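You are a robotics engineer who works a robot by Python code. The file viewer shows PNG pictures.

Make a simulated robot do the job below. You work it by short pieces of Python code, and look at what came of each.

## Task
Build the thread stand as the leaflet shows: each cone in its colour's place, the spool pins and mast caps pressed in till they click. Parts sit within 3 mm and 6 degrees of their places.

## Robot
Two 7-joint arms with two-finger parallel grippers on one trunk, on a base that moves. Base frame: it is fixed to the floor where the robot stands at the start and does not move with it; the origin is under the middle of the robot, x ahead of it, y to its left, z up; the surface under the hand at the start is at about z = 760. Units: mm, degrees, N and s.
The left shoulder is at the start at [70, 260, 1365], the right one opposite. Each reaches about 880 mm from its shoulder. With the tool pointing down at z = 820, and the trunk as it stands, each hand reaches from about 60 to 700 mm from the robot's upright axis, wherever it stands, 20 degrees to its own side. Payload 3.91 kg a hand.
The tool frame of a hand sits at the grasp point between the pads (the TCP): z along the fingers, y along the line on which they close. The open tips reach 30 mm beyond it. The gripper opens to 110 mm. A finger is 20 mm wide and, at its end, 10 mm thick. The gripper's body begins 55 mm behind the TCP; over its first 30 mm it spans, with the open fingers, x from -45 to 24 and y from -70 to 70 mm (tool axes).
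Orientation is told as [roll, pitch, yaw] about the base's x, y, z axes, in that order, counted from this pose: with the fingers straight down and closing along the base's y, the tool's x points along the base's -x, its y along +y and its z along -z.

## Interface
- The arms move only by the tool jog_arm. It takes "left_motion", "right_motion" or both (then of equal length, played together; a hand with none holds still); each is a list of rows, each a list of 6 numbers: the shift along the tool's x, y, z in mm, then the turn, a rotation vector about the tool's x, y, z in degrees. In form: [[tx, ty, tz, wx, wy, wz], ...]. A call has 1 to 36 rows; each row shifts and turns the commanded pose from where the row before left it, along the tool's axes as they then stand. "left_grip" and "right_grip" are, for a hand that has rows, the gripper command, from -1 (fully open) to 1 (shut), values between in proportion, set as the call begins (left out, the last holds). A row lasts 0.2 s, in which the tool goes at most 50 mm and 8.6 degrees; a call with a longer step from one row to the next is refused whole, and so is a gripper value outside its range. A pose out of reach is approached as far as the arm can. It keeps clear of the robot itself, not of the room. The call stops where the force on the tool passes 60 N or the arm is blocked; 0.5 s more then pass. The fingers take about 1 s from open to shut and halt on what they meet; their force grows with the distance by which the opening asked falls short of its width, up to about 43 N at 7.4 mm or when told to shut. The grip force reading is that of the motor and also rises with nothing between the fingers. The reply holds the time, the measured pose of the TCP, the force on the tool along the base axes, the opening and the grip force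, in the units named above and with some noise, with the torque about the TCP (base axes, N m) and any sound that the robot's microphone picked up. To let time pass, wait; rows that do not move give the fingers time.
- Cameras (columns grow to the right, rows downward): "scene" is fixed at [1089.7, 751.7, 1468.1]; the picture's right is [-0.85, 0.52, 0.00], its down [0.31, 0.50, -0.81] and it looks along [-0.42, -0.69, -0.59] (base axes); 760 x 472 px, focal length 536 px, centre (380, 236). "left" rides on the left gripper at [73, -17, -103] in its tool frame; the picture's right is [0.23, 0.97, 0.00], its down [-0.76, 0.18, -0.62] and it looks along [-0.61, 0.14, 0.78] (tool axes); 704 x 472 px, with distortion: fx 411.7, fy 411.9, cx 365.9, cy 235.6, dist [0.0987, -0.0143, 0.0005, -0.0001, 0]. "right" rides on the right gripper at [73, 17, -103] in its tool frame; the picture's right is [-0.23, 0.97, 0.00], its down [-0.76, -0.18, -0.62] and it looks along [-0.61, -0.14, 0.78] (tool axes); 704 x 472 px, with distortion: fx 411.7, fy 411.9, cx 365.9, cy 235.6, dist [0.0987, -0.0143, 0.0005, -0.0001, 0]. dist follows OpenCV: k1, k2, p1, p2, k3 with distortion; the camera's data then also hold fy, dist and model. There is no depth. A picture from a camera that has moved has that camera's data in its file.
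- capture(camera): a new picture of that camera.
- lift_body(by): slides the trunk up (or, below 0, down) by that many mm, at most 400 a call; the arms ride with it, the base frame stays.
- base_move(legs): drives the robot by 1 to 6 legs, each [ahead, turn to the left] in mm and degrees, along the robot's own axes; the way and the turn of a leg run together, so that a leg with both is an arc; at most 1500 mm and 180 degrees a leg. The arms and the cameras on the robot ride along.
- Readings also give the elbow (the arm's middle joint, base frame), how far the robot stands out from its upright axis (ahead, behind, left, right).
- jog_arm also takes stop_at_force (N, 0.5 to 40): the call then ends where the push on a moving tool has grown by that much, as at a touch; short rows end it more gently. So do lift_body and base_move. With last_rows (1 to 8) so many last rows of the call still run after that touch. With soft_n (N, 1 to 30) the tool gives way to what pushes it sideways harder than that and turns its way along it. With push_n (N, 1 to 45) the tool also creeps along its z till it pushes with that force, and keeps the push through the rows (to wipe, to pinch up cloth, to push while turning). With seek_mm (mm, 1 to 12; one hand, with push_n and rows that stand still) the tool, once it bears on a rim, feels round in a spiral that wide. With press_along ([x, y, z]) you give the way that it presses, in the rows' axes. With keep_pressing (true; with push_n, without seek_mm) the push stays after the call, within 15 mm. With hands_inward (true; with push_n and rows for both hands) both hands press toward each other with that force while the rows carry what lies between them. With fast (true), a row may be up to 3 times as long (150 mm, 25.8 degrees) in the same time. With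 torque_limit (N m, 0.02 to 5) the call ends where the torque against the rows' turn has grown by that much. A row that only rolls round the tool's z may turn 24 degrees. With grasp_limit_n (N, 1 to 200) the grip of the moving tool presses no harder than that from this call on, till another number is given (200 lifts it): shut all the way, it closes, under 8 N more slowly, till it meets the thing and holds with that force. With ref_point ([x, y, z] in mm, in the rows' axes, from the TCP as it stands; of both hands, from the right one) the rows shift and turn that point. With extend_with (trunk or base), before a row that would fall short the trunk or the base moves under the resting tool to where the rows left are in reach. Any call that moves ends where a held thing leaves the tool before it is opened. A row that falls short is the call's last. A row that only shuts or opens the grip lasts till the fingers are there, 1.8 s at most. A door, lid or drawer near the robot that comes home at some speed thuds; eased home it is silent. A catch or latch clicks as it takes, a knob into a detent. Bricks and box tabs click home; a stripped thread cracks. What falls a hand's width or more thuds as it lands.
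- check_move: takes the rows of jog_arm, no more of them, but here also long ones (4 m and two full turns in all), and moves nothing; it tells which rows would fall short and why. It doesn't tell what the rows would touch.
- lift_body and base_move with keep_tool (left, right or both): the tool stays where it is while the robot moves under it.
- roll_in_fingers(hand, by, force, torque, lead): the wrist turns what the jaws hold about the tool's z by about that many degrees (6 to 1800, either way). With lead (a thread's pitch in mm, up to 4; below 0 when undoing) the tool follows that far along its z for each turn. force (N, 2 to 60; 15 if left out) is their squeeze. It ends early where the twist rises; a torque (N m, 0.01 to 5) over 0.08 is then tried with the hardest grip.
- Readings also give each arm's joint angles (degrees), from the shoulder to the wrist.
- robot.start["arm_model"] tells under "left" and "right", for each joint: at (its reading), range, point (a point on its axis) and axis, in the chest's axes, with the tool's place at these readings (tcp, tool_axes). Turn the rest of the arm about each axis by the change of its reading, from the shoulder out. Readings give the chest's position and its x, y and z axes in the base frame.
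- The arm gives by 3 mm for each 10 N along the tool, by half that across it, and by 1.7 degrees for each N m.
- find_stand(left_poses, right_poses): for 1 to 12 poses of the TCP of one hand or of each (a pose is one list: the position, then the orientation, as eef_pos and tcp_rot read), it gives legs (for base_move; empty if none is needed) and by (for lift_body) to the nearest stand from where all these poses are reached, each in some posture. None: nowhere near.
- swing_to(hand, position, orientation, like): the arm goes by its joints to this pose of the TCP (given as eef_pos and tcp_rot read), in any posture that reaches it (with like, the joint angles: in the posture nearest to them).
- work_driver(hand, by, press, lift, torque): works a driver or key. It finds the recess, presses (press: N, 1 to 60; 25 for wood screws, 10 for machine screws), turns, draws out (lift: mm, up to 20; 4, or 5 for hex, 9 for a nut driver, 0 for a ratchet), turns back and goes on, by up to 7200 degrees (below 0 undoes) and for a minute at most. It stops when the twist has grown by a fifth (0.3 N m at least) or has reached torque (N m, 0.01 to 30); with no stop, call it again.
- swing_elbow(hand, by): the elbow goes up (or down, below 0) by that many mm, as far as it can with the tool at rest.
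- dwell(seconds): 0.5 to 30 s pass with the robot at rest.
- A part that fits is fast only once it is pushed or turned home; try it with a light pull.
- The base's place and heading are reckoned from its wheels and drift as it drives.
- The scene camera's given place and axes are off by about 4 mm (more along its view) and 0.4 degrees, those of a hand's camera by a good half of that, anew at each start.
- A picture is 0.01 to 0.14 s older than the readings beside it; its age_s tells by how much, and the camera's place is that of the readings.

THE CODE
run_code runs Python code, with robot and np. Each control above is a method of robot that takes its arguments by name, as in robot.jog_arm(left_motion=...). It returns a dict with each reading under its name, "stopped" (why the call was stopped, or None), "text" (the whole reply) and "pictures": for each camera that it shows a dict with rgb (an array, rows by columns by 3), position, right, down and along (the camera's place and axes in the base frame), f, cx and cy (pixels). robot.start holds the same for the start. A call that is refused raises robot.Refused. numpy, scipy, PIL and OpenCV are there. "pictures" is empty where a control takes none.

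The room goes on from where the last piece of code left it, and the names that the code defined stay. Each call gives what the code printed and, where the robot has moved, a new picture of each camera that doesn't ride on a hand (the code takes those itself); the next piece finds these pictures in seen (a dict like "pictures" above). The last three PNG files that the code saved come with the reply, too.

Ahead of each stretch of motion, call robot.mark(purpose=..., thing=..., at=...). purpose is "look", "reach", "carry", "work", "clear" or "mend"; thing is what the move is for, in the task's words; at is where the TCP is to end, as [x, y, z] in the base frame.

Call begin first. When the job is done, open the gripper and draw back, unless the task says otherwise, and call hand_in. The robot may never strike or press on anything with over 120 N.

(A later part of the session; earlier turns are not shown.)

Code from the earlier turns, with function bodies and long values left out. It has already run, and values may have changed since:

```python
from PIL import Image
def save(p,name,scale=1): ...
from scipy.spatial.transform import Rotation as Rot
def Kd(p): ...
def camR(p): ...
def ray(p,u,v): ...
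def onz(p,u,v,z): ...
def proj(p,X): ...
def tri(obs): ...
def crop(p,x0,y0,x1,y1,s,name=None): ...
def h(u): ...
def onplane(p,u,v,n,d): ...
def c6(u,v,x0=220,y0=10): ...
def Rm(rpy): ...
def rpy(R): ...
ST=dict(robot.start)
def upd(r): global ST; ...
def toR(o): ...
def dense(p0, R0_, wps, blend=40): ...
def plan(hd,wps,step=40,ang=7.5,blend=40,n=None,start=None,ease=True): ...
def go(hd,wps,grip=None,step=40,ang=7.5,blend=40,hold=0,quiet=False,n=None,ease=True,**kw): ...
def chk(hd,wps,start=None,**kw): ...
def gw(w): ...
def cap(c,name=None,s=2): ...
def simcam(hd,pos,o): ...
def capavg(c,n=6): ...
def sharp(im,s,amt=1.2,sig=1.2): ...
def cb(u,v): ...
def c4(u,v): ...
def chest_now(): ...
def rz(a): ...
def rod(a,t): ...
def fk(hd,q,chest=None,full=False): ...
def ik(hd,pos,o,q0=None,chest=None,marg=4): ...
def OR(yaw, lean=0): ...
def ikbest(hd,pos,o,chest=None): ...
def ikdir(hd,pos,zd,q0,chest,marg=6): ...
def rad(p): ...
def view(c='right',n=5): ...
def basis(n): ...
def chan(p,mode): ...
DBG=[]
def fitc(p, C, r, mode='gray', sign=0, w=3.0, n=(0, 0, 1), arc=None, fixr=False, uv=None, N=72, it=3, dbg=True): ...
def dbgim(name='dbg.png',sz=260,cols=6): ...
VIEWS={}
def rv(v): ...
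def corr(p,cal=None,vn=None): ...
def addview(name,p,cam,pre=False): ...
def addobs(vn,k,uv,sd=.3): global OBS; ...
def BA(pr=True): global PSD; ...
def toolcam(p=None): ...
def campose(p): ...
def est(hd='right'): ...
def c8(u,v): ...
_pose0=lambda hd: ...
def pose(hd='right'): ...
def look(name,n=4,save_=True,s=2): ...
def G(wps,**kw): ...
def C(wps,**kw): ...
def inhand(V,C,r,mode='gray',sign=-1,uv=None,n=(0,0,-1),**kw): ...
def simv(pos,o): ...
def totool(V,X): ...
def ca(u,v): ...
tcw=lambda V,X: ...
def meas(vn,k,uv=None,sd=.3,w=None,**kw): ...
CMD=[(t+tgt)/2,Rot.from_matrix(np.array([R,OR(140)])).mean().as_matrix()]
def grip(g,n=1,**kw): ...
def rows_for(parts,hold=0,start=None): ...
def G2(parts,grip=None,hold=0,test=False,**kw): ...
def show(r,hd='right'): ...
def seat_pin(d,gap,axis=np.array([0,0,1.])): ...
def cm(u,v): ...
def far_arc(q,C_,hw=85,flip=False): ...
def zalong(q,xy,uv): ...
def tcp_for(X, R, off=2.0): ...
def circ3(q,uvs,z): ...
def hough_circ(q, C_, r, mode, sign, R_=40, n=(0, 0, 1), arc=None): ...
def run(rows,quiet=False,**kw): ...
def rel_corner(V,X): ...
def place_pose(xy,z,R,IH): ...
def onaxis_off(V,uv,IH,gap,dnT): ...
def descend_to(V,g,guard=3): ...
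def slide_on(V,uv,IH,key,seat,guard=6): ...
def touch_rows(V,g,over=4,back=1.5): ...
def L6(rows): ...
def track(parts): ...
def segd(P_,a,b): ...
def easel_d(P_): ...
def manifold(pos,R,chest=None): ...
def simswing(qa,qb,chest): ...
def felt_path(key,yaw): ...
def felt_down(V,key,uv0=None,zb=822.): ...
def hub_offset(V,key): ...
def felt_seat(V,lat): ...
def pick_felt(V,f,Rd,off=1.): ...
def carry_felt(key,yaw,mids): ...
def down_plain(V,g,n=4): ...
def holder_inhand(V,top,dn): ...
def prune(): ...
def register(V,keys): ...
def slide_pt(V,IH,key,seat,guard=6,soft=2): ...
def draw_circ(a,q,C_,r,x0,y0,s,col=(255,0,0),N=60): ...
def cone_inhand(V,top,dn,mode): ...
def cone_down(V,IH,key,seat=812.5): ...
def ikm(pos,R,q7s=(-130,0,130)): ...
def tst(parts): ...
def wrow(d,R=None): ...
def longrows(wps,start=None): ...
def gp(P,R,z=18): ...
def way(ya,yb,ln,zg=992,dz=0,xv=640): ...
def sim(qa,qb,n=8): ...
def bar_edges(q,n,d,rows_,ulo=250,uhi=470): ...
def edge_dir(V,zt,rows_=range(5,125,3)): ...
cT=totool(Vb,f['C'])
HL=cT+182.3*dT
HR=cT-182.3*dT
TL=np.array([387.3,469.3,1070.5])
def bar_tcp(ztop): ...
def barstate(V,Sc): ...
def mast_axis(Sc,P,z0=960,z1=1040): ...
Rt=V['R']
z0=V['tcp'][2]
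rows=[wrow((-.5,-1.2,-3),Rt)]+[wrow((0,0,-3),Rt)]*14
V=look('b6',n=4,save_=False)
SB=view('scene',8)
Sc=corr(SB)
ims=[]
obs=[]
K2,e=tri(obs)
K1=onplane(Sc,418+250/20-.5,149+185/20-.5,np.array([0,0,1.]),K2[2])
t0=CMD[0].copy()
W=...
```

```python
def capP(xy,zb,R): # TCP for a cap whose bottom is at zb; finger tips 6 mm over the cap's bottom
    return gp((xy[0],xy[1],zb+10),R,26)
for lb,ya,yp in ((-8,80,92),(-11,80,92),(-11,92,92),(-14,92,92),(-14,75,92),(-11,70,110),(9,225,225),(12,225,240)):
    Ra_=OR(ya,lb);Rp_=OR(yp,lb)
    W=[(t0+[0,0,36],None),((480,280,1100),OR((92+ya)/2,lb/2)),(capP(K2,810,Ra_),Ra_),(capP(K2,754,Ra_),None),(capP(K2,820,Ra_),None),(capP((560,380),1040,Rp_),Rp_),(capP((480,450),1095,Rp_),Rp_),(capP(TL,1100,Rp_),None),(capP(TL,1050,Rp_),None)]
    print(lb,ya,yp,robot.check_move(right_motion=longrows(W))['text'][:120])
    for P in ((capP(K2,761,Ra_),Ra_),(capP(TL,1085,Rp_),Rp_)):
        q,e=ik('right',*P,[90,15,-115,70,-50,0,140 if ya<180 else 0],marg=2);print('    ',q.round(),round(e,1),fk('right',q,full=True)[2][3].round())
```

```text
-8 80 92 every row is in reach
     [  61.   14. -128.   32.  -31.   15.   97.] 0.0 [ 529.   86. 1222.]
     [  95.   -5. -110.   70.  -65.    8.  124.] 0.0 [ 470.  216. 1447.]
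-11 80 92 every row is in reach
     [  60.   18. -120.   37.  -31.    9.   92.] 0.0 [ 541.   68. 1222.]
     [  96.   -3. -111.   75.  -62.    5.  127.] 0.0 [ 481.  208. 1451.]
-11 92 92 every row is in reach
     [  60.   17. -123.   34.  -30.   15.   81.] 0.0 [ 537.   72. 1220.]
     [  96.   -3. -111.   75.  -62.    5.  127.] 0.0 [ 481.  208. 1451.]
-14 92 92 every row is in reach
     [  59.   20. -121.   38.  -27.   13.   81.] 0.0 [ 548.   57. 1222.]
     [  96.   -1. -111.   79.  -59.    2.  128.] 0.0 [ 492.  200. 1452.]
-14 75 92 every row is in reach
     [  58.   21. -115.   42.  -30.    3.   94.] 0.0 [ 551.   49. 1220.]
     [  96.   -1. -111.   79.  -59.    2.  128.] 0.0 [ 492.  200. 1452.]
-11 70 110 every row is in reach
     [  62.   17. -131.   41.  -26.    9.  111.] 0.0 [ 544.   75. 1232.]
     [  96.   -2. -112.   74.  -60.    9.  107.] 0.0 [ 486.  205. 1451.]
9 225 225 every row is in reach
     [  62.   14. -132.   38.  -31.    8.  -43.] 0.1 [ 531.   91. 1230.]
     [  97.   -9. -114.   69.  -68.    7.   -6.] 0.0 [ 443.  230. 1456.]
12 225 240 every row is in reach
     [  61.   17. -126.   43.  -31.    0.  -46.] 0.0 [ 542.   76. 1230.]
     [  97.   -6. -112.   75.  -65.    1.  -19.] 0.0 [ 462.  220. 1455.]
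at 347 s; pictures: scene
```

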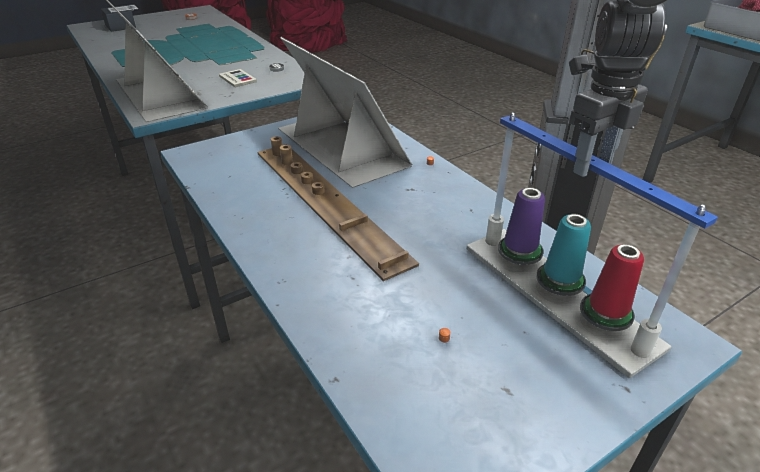

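```python
lb=-11;Ra_=OR(82,lb);Rp_=OR(92,lb)
robot.mark(purpose='reach',thing='mast cap',at=[float(x) for x in capP(K2,761,Ra_)])
parts=[([(t0+[1.5,0,38],None),((470,283,1108),OR(90,-2)),(capP(K2,860,Ra_),Ra_),(capP(K2,795,Ra_),Ra_)],dict(step=44,blend=[12,50,50]))]
print(tst(parts))
r=G2(parts,grip=gw(44),hold=2)
V=look('k1');Vc=corr(V);print(V['tcp'],rpy(V['R']),ST['right_elbow'])
f=fitc(Vc,K2,9.8,'red',-1,w=8);print(f,totool(V,f['C']))
```

```text
(12, 'every row is in reach')
t 350.4 [646.6, 264.8, 828.6] [-0.2, -10.7, 81.9] F [0.1, -0.6, 0.6] M [-0.03, 0.0, 0.01] w 43.7 gf 0.0 stop  
[646.7 264.2 829.2] [ -0.2 -10.8  81.9] [568.5, 61.1, 1254.1]
{'C': array([649.4, 266.2, 777.5]), 'r': 9.74, 'uv': array([358.1, 126.9]), 'res': 0.13, 'n': 72} [ 7.3 -2.2 51.2]
at 350 s; pictures: scene, r.png
```

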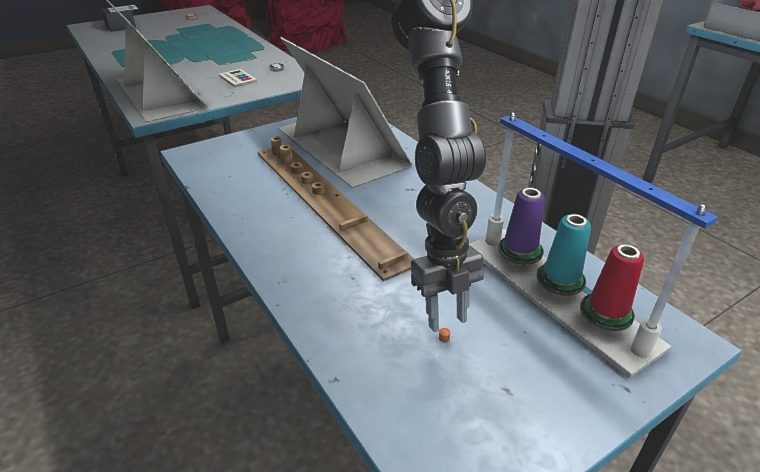

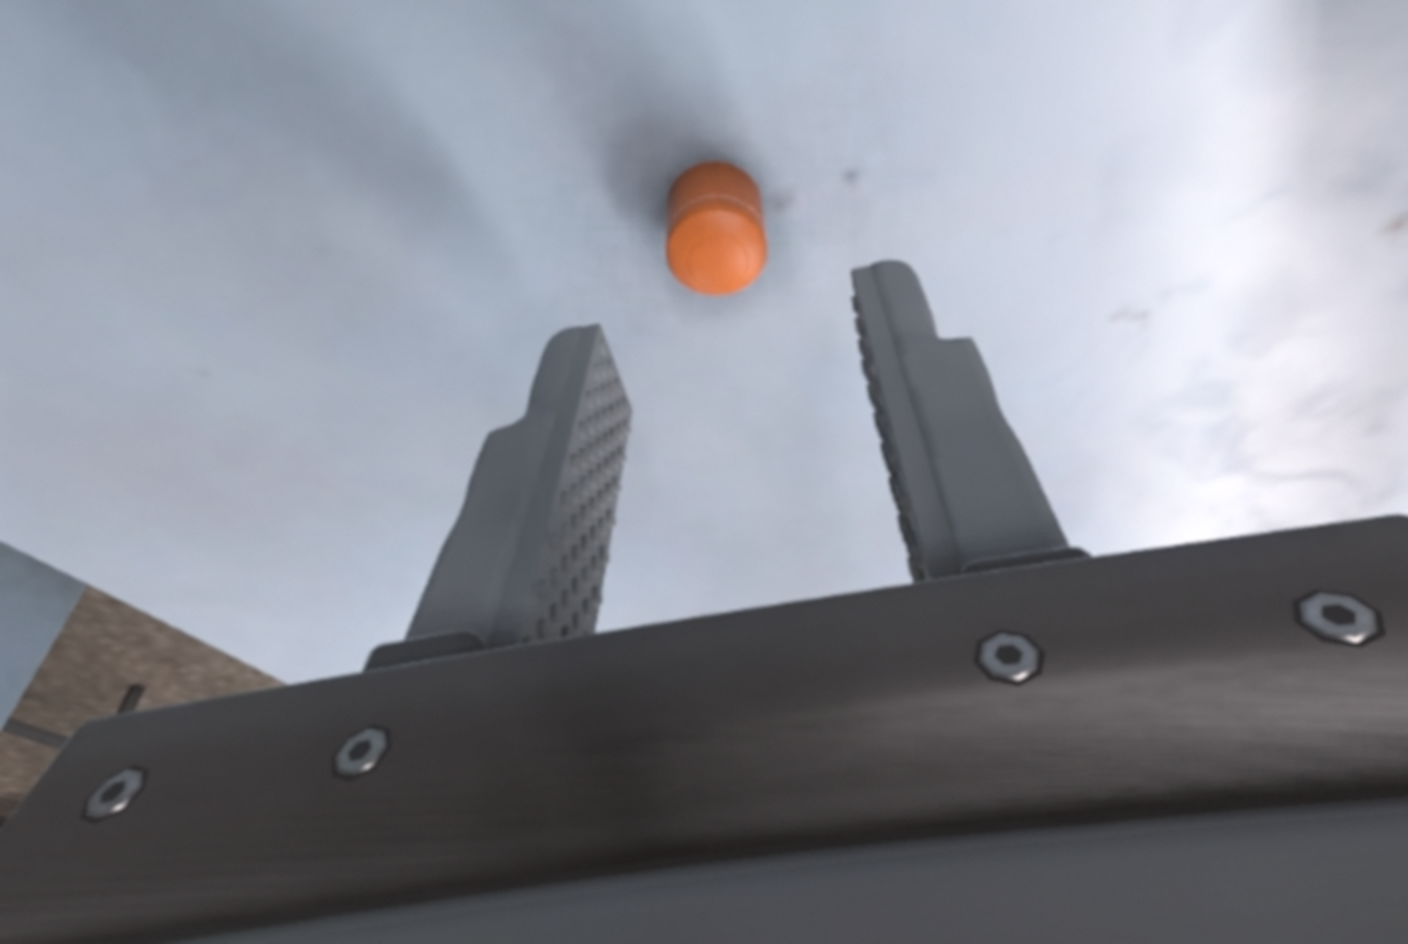

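```python
Kc=f['C'].copy();d=capP(Kc,760.3,V['R'])-V['tcp'];c0=CMD[0].copy();print(d)
r=G2([([(c0+[d[0],d[1],-12],None),(c0+d,None)],dict(step=11,blend=[8]))],hold=2)
V=look('k2');Vc=corr(V);print(V['tcp'],tcw(V,np.array([0,0,30.])))
f=fitc(Vc,Kc,9.8,'red',-1,w=8);print(f,totool(V,f['C']),f['C']-tcw(V,np.array([0,0,26.])))
fb=fitc(Vc,(Kc[0],Kc[1],761),9.8,'rb',-1,w=5,arc=[(-90,60)],fixr=True);print(fb)
```

```text
[  1.9  -2.8 -33.3]
t 351.8 [648.7, 258.5, 795.9] [-0.2, -10.7, 81.9] F [0.0, -0.2, 0.2] M [-0.02, 0.02, -0.04] w 43.7 gf 0.0 stop  
[648.3 257.5 796. ] [649.2 263.  766.5]
{'C': array([648.6, 265.4, 777.5]), 'r': 9.85, 'uv': array([373.2, 193.1]), 'res': 0.22, 'n': 72} [-4.3  0.9 19.6] [-0.5  3.2  7.1]
{'C': array([648.7, 265. , 761. ]), 'r': 9.8, 'uv': array([370.3, 162.5]), 'res': 0.04, 'n': 25}
at 352 s; pictures: scene, r.png
```

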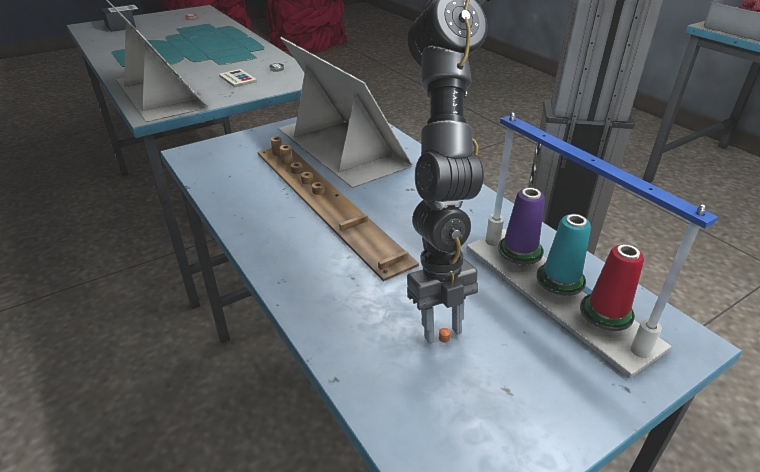

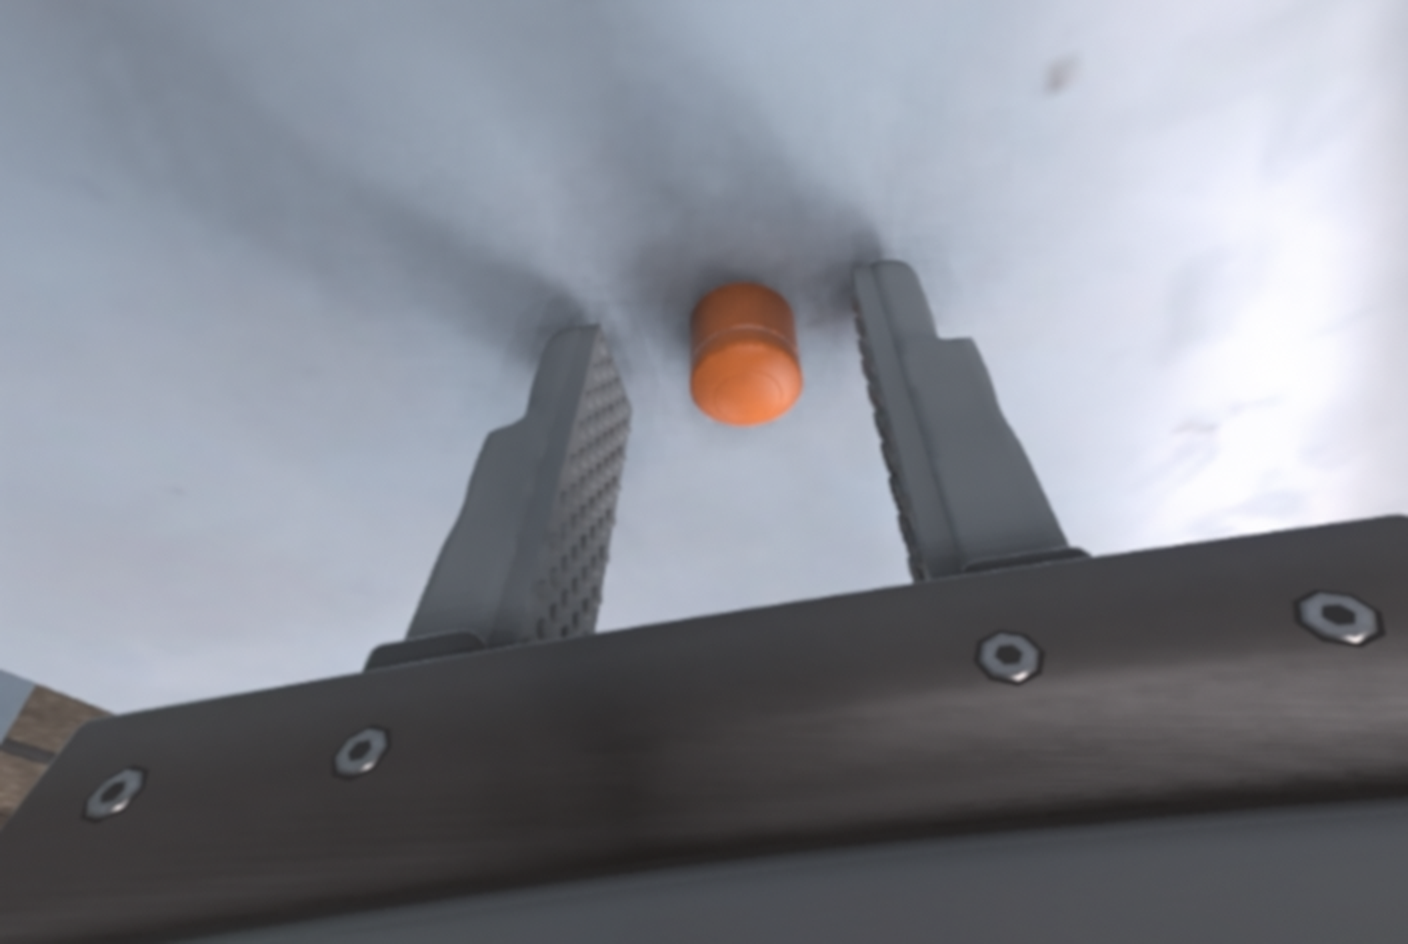

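```python
r=grip(1)
Vk=look('k3',save_=False);Vc=corr(Vk)
f=fitc(Vc,f['C'],9.8,'red',-1,w=6,arc=[(-90,55),(90,55)],fixr=True);fb=fitc(Vc,fb['C'],9.8,'rb',-1,w=6,arc=[(-90,60)],fixr=True)
capT=totool(Vk,f['C']);capB=totool(Vk,fb['C']);capN=Vk['R'].T@np.array([0,0,1.]);print(f,fb,capT,capB,capN,ST['right_width'])
capB=capT-16.5*capN
def capTCP(xy,zb,R):return np.array([xy[0],xy[1],zb])-R@capB
Rp_=Rot.from_euler('z',92-rpy(Vk['R'])[2],degrees=True).as_matrix()@Vk['R']
robot.mark(purpose='carry',thing='mast cap',at=[float(x) for x in capTCP(TL,1056,Rp_)])
c0=CMD[0].copy()
parts=[([(c0+[0,0,50],None),(capTCP((560,380),1030,Rp_),Rp_),(capTCP((470,452),1105,Rp_),Rp_),(capTCP(TL,1105,Rp_),None),(capTCP(TL,1089,Rp_),None)],dict(step=44,blend=[30,80,40,10]))]
print(tst(parts))
r=G2(parts,hold=2)
V=look('k4');SK=view('scene',6);SK['pre']=True;print(V['tcp'],rpy(V['R']),tcw(V,capB))
crop(SK,675,170,735,235,14,'a.png')
```

```text
t 352.9 [648.5, 257.5, 796.8] [0.3, -10.9, 81.9] F [0.0, -0.4, 0.2] M [0.03, -0.04, 0.0] w 18.5 gf 43.2 stop  
{'C': array([651.2, 265. , 777.5]), 'r': 9.8, 'uv': array([368.7, 192.6]), 'res': 0.13, 'n': 46} {'C': array([650.9, 264.3, 761. ]), 'r': 9.8, 'uv': array([366.5, 161.3]), 'res': 0.04, 'n': 25} [-4.4 -0.8 20.7] [-0.5 -0.6 36.7] [-0.2  0.  -1. ] 18.5
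(14, 'every row is in reach')
t 356.6 [386.5, 460.4, 1123.6] [0.2, -11.1, 92.1] F [-0.9, -0.8, -0.6] M [-0.02, 0.01, 0.03] w 18.5 gf 43.3 stop  
[ 386.6  459.5 1124.2] [  0.2 -11.1  92.1] [ 387.   467.9 1088.3]
at 357 s; pictures: scene, r.png, a.png
```

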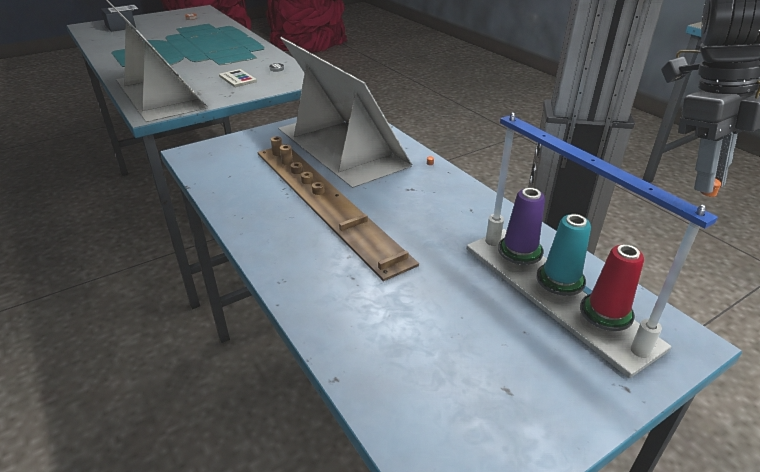

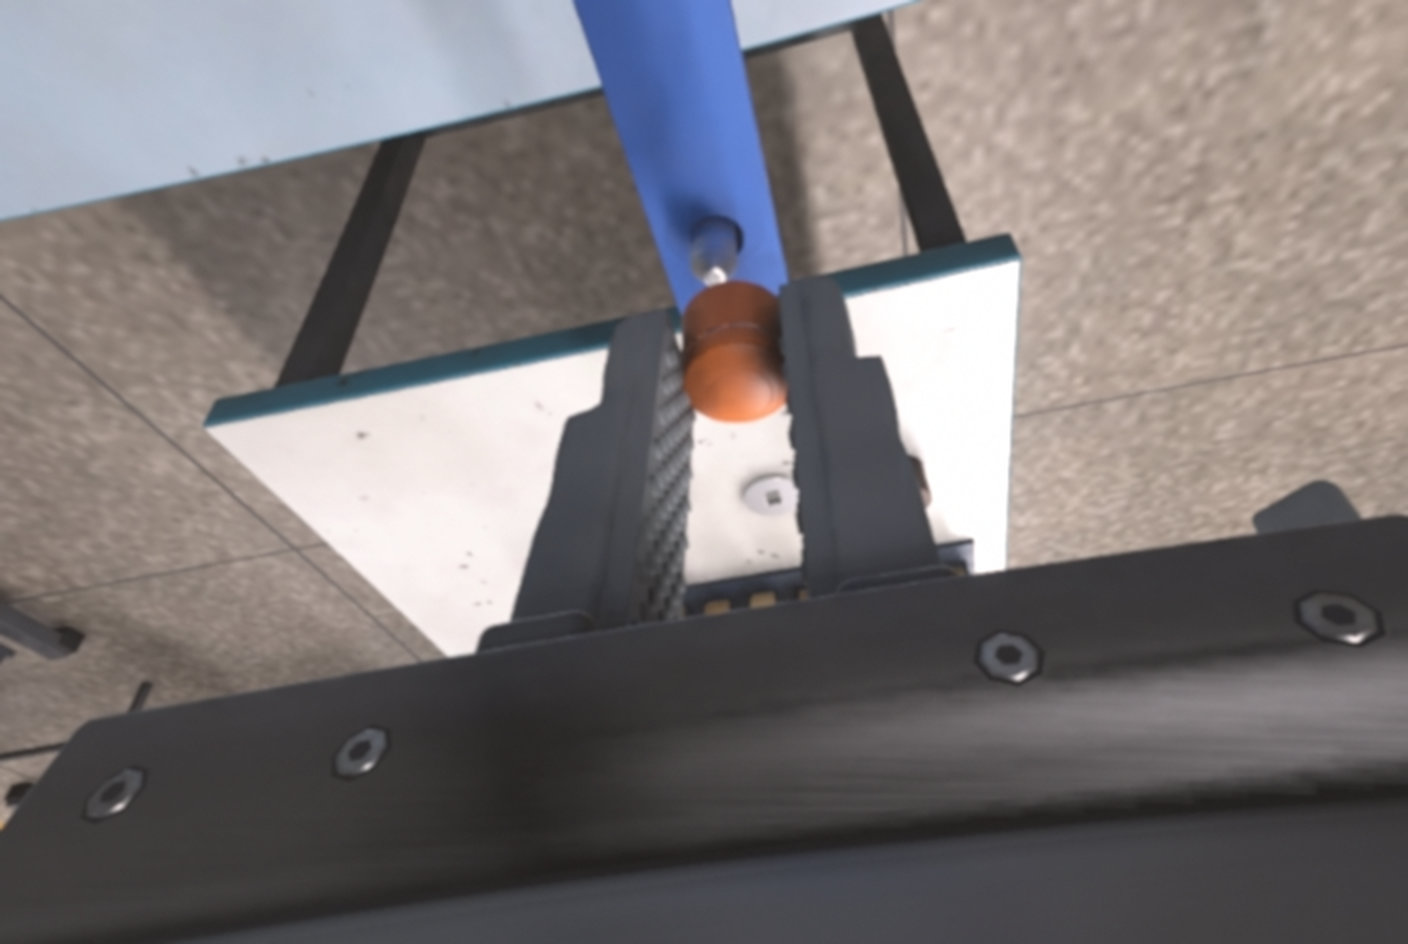

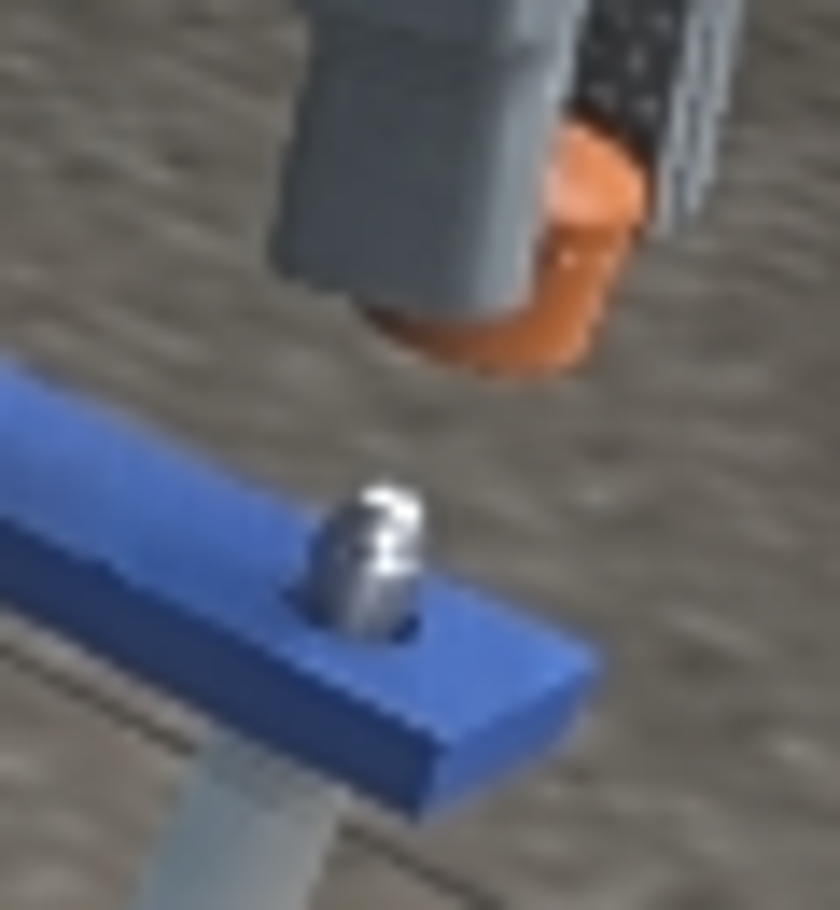

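```python
Vc=corr(V);Sc=corr(SK);DBG.clear()
cb=fitc(Vc,tcw(V,capB),9.8,'rb',-1,w=4,arc=[(-90,60)],fixr=True)
cs=fitc(Sc,tcw(V,capB)+[0,0,2],9.8,'rb',-1,w=3,arc=[(90,85)],fixr=True);print(cb,cs)
CB,e=tri([(Vc,*cb['uv']),(Sc,*cs['uv'])]);print('cap bottom',CB,e,totool(V,CB))
hb=fitc(Vc,(387.5,469.3,1056),5.3,'blue',1,w=5,arc=[(-45,70)],fixr=True);print(hb)
E=bar_edges(Vc,(0,0,1),1056,range(5,130,3))
for e_ in E:
    pf=np.polyfit(e_[:,1],e_[:,0],1);print(round(90-np.degrees(np.arctan(pf[0])),2),np.polyval(pf,469.3).round(2))
crop(V,335,95,390,165,14,'a.png');crop(SK,690,198,715,225,32,'b.png')
```

```text
{'C': array([ 386.9,  467.3, 1088.3]), 'r': 9.8, 'uv': array([366.5, 161.6]), 'res': 0.04, 'n': 25} {'C': array([ 387.8,  468.6, 1090.3]), 'r': 9.8, 'uv': array([707.7, 192.3]), 'res': 0.21, 'n': 26}
cap bottom [ 386.4  467.4 1089. ] [0.7, 0.7] [-0.9 -0.3 36.1]
{'C': array([ 389.1,  469.4, 1056. ]), 'r': 5.3, 'uv': array([358.7, 118.2]), 'res': 0.09, 'n': 28}
90.62 402.9
92.87 376.0
at 357 s; pictures: a.png, b.png
```

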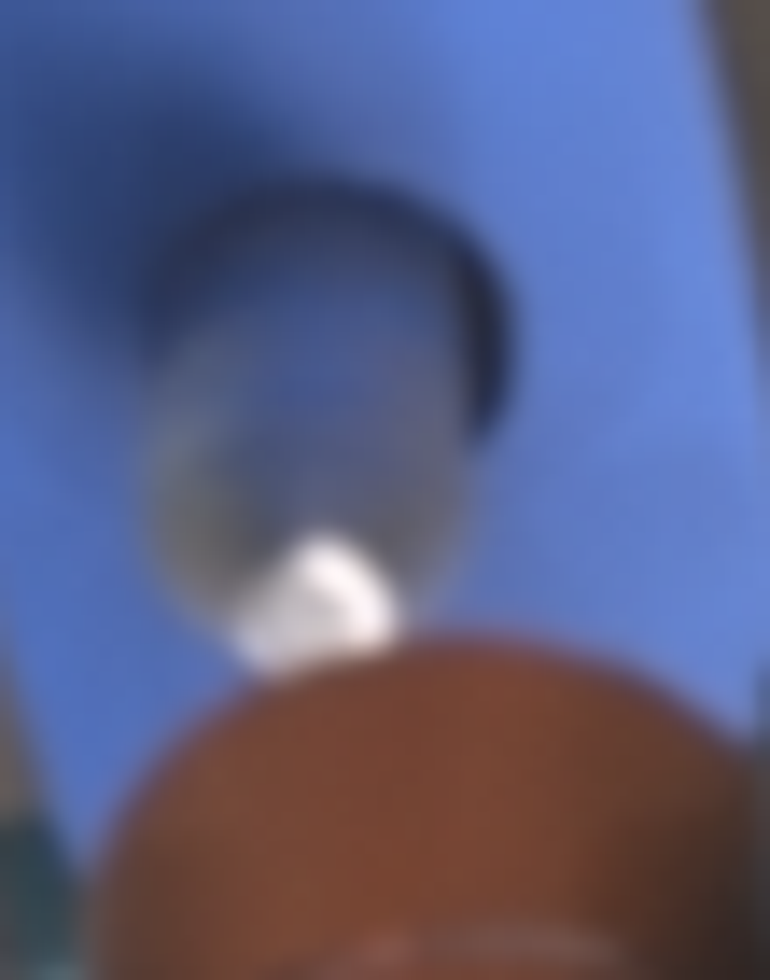

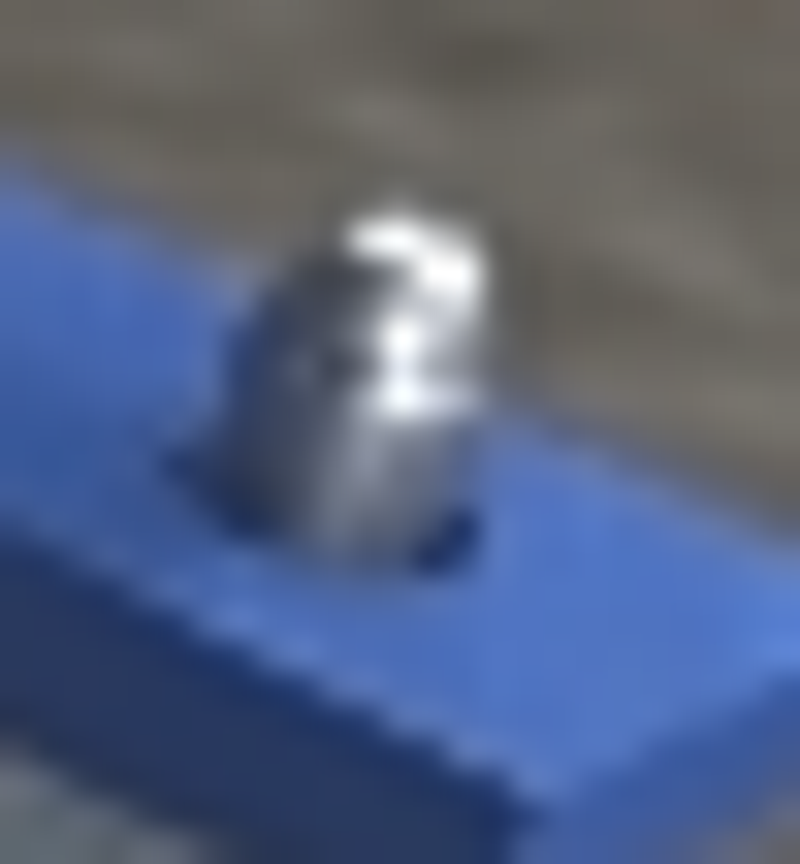

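```python
TP,e=tri([(Vc,335+312/14-.5,95+615/14-.5),(Sc,690+410/32-.5,198+245/32-.5)]);print('tip',TP,e)
HB,e=tri([(Vc,*hb['uv']),(Sc,690+328/32-.5,198+497/32-.5)]);print('hole',HB,e)
print(TP-CB)
```

```text
tip [ 390.1  469.3 1070.7] [0.4, 0.4]
hole [ 388.6  469.3 1057.2] [0.8, 0.8]
[  3.7   1.9 -18.3]
at 357 s; pictures: none, as the robot has not moved
```

```python
Rt=V['R'];V0=V
r=run([wrow((2.2,1.2,-4),Rt),wrow((1.2,.7,-5),Rt),wrow((0,0,-4),Rt),[0],[0]])
V=look('k5',save_=False);Vc=corr(V);SK=view('scene',6);SK['pre']=True;Sc=corr(SK)
print(V['tcp']-V0['tcp'])
CBt=totool(V0,CB)
hb2=fitc(Vc,hb['C'],5.3,'blue',1,w=5,arc=[(-45,70)],fixr=True);print(hb2)
cs2=fitc(Sc,tcw(V,CBt),9.8,'rb',-1,w=3,arc=[(90,85)],fixr=True)
CB2,e=tri([(Vc,*cb['uv']),(Sc,*cs2['uv'])]);print('cap',CB2,e,'tip',TP+hb2['C']-hb['C'],'off',TP+hb2['C']-hb['C']-CB2)
crop(V,335,105,400,185,12,'a.png');crop(SK,685,185,725,230,20,'b.png')
```

```text
t 357.7 [389.4, 463.3, 1111.7] [0.2, -11.1, 92.1] F [0.1, -0.6, 0.2] M [-0.03, -0.02, 0.02] w 18.5 gf 42.9 stop  
[  2.7   3.2 -12.3]
{'C': array([ 387.6,  470. , 1056. ]), 'r': 5.3, 'uv': array([368.5, 128.3]), 'res': 0.08, 'n': 28}
cap [ 389.6  469.9 1076.6] [0.1, 0.1] tip [ 388.7  469.9 1070.7] off [-0.9 -0.  -5.9]
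at 358 s; pictures: scene, a.png, b.png
```

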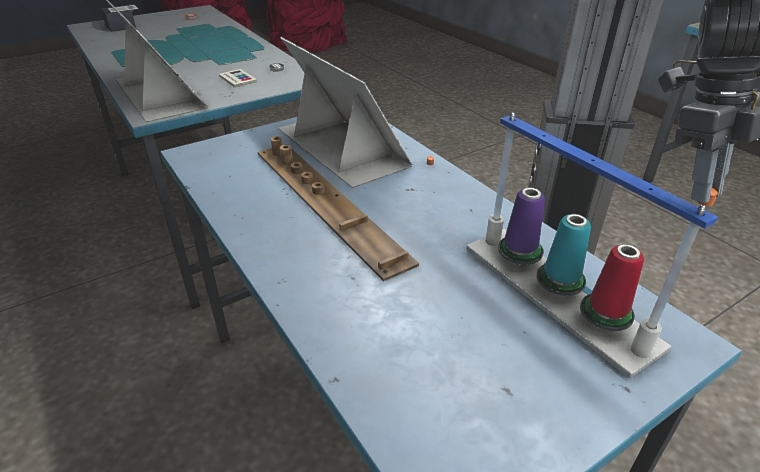

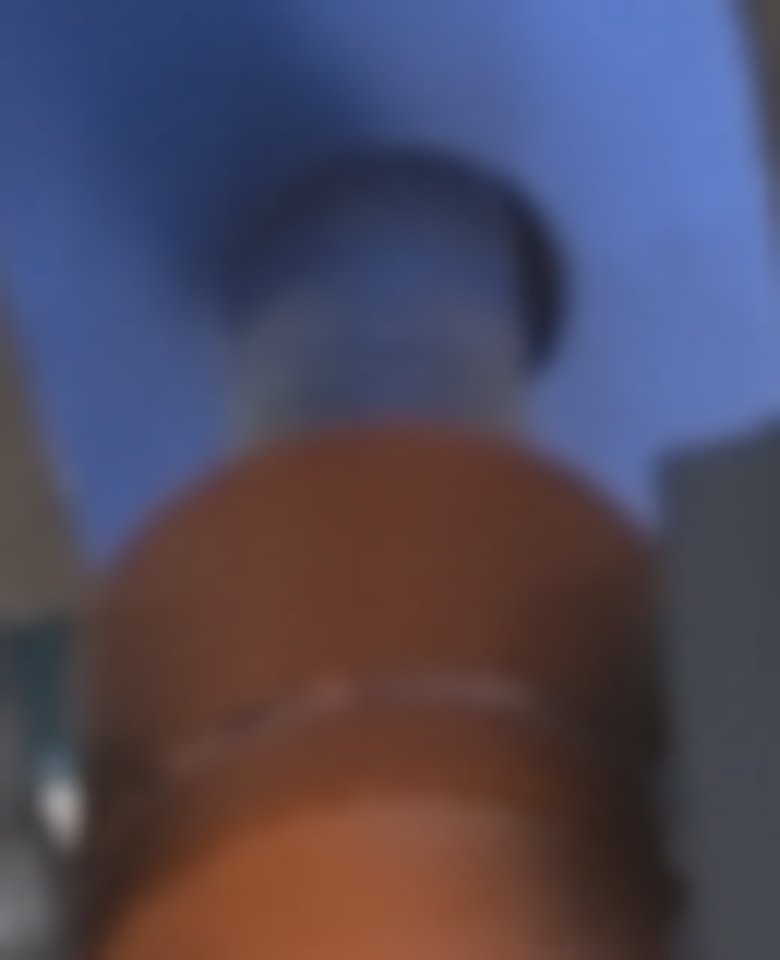

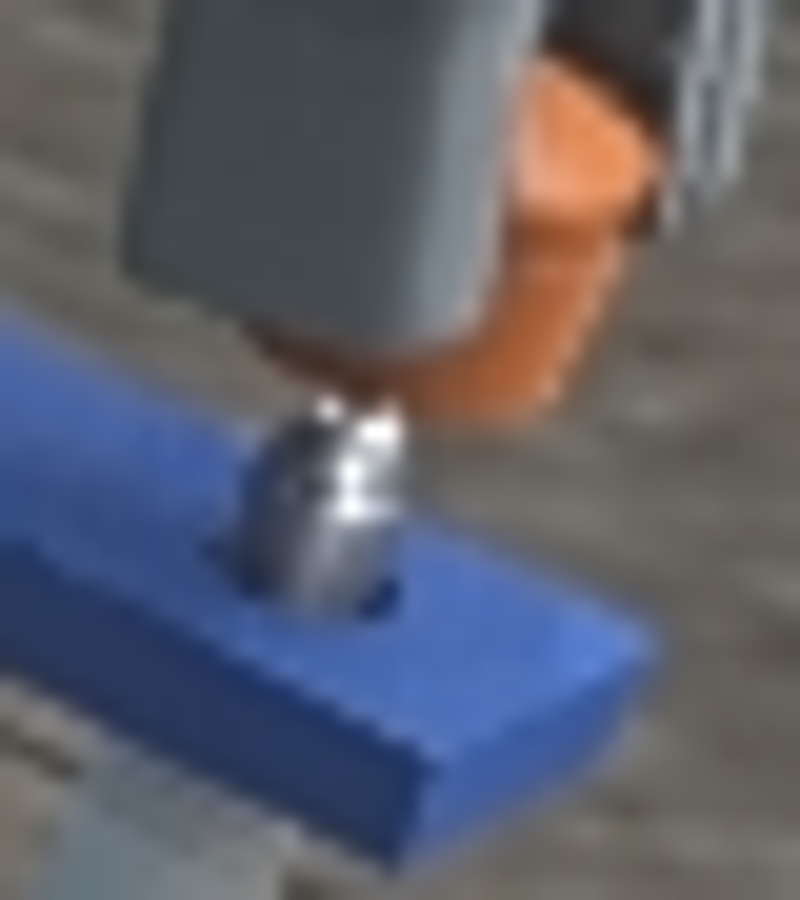

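```python
robot.mark(purpose='work',thing='mast cap',at=[389,463,1092])
Rt=V['R'];Vh=V
r=run([wrow((-.4,0,-2),Rt)]+[wrow((0,0,-2),Rt)]*11,stop_at_force=7)
print([l for l in r['text'].split('\n') if 'heard' in l])
V=look('k6',save_=False);SK=view('scene',4);SK['pre']=True
print('down',Vh['tcp']-V['tcp'])
crop(V,335,105,400,225,8,'a.png');crop(SK,680,185,725,235,18,'b.png')
```

```text
t 360.8 [389.0, 462.0, 1094.8] [0.2, -11.1, 92.1] F [0.6, 0.1, 0.1] M [0.0, -0.01, 0.01] w 18.5 gf 43.0 stop stopped in row 12 (right hand): the force on the tool changed by as much as was asked; the commanded ['heard: snap']
['heard: snap']
down [-0.2  1.4 17.4]
at 361 s; pictures: scene, a.png, b.png
```

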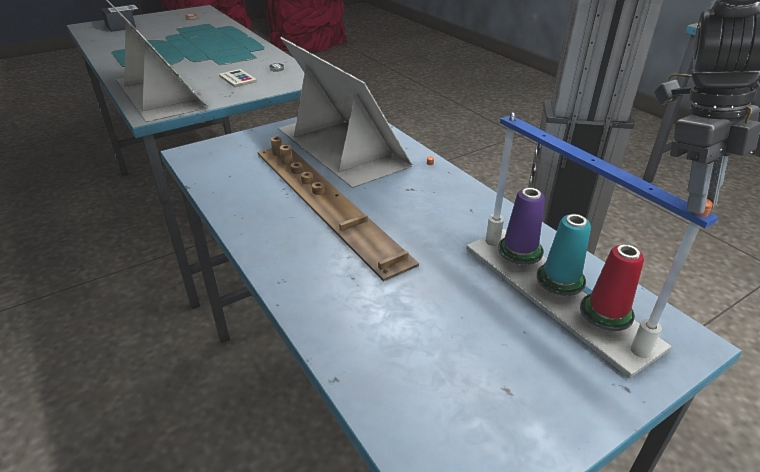

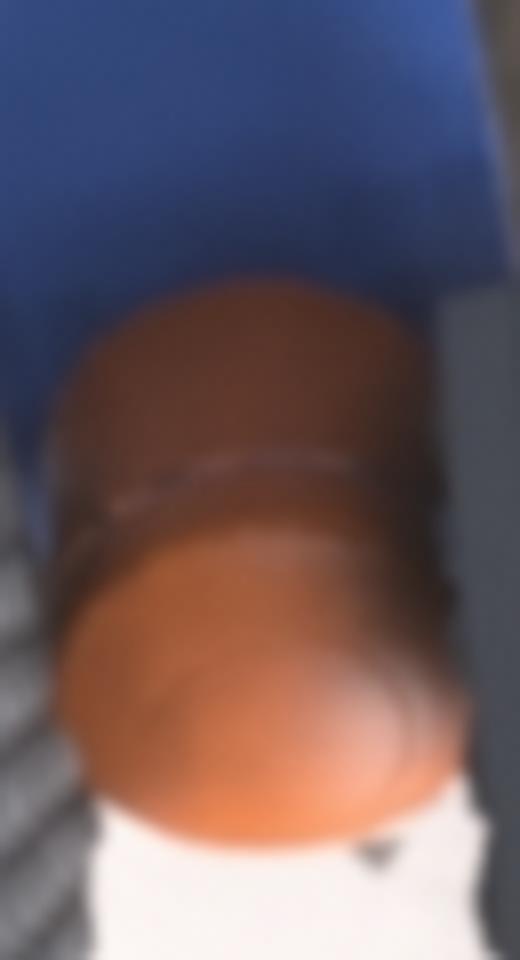

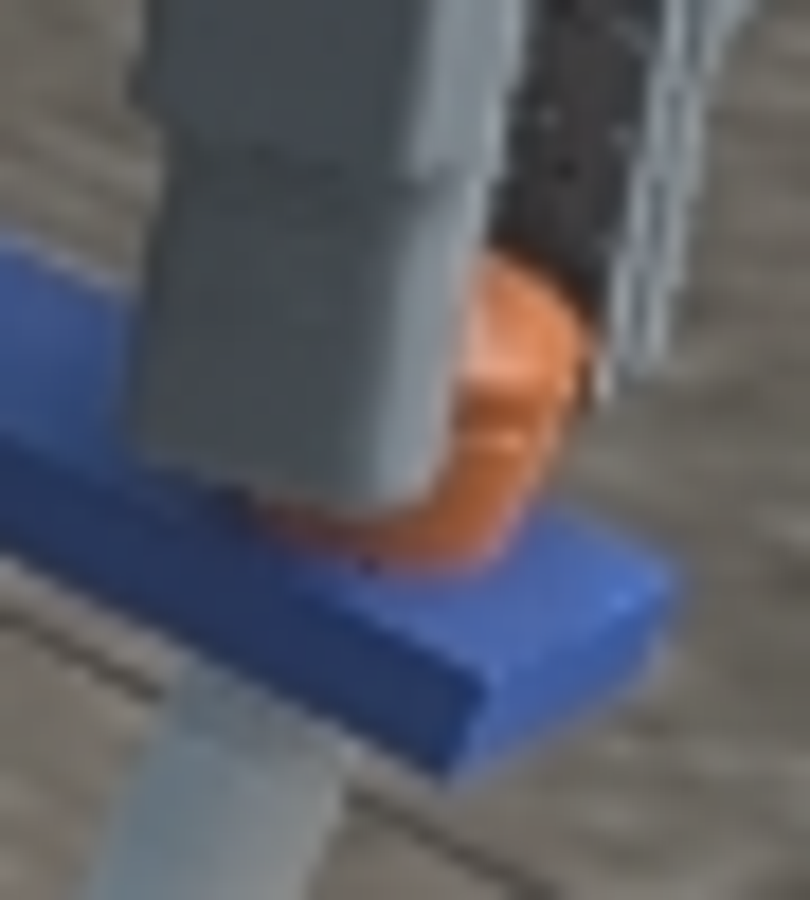

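```python
dn=[float(x) for x in CMD[1].T@np.array([0,0,-1.])]
r=run([[0]]*4,push_n=22,press_along=dn)
print([l for l in r['text'].split('\n') if 'heard' in l or 'push' in l])
V7=look('k7',save_=False);SK7=view('scene',4);SK7['pre']=True
print('down',Vh['tcp']-V7['tcp'],inhand(V7,capB,9.8,'rb',-1,w=4,n=capN,arc=[(-90,60)],fixr=True))
crop(SK7,680,185,725,235,18,'b.png')
```

```text
t 361.7 [387.3, 461.4, 1092.0] [0.2, -11.6, 92.1] F [-0.5, -0.6, 21.5] M [0.11, -0.07, 0.03] w 18.5 gf 43.0 stop  
[]
down [ 1.4  1.4 19. ] {'C': array([-0.4, -0.6, 36.7]), 'r': 9.8, 'uv': array([366.4, 160.9]), 'res': 0.04, 'n': 25}
at 362 s; pictures: scene, b.png
```

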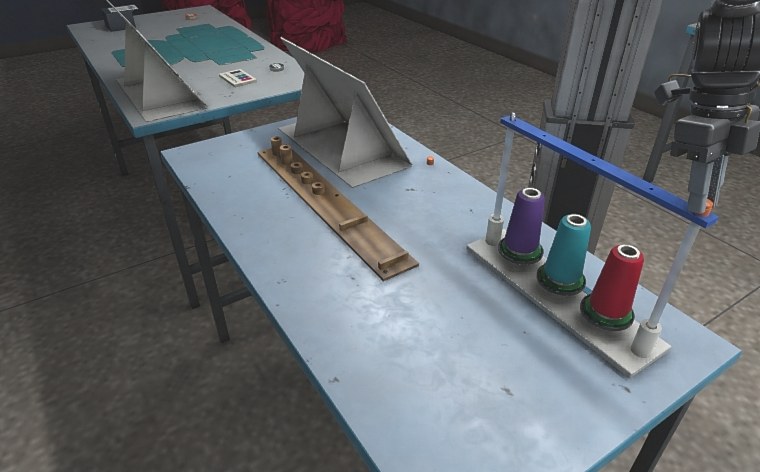

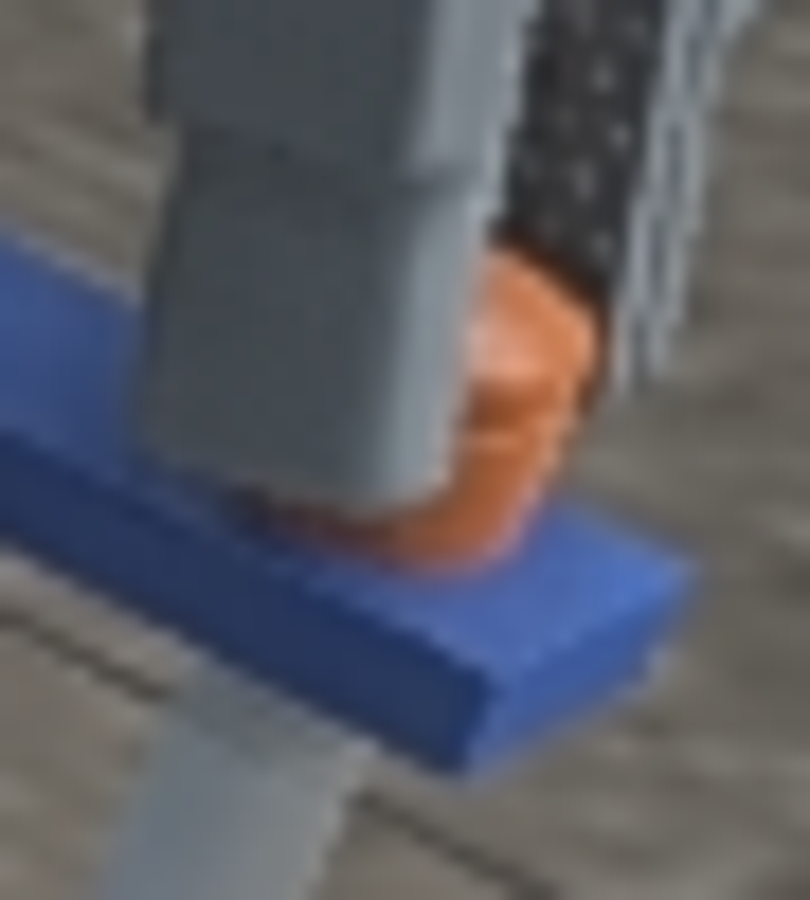

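```python
r=run([wrow((0,0,4))]*3+[[0]]*3)
V8=look('k8',save_=False);SK8=view('scene',4);SK8['pre']=True
print('up',V8['tcp']-V7['tcp'],ST.get('right_mean force'))
W=Image.new('RGB',(1620,900));W.paste(crop(SK7,680,185,725,235,18),(0,0));W.paste(crop(SK8,680,185,725,235,18),(810,0));W.save('b.png')
```

```text
t 363.0 [389.0, 464.3, 1095.3] [0.3, -11.1, 92.1] F [0.2, -0.3, -2.5] M [0.03, -0.04, 0.0] w 18.5 gf 43.1 stop  
up [1.1 2.1 1.9] [0.26, 0.2, -1.55]
at 363 s; pictures: scene, b.png
```

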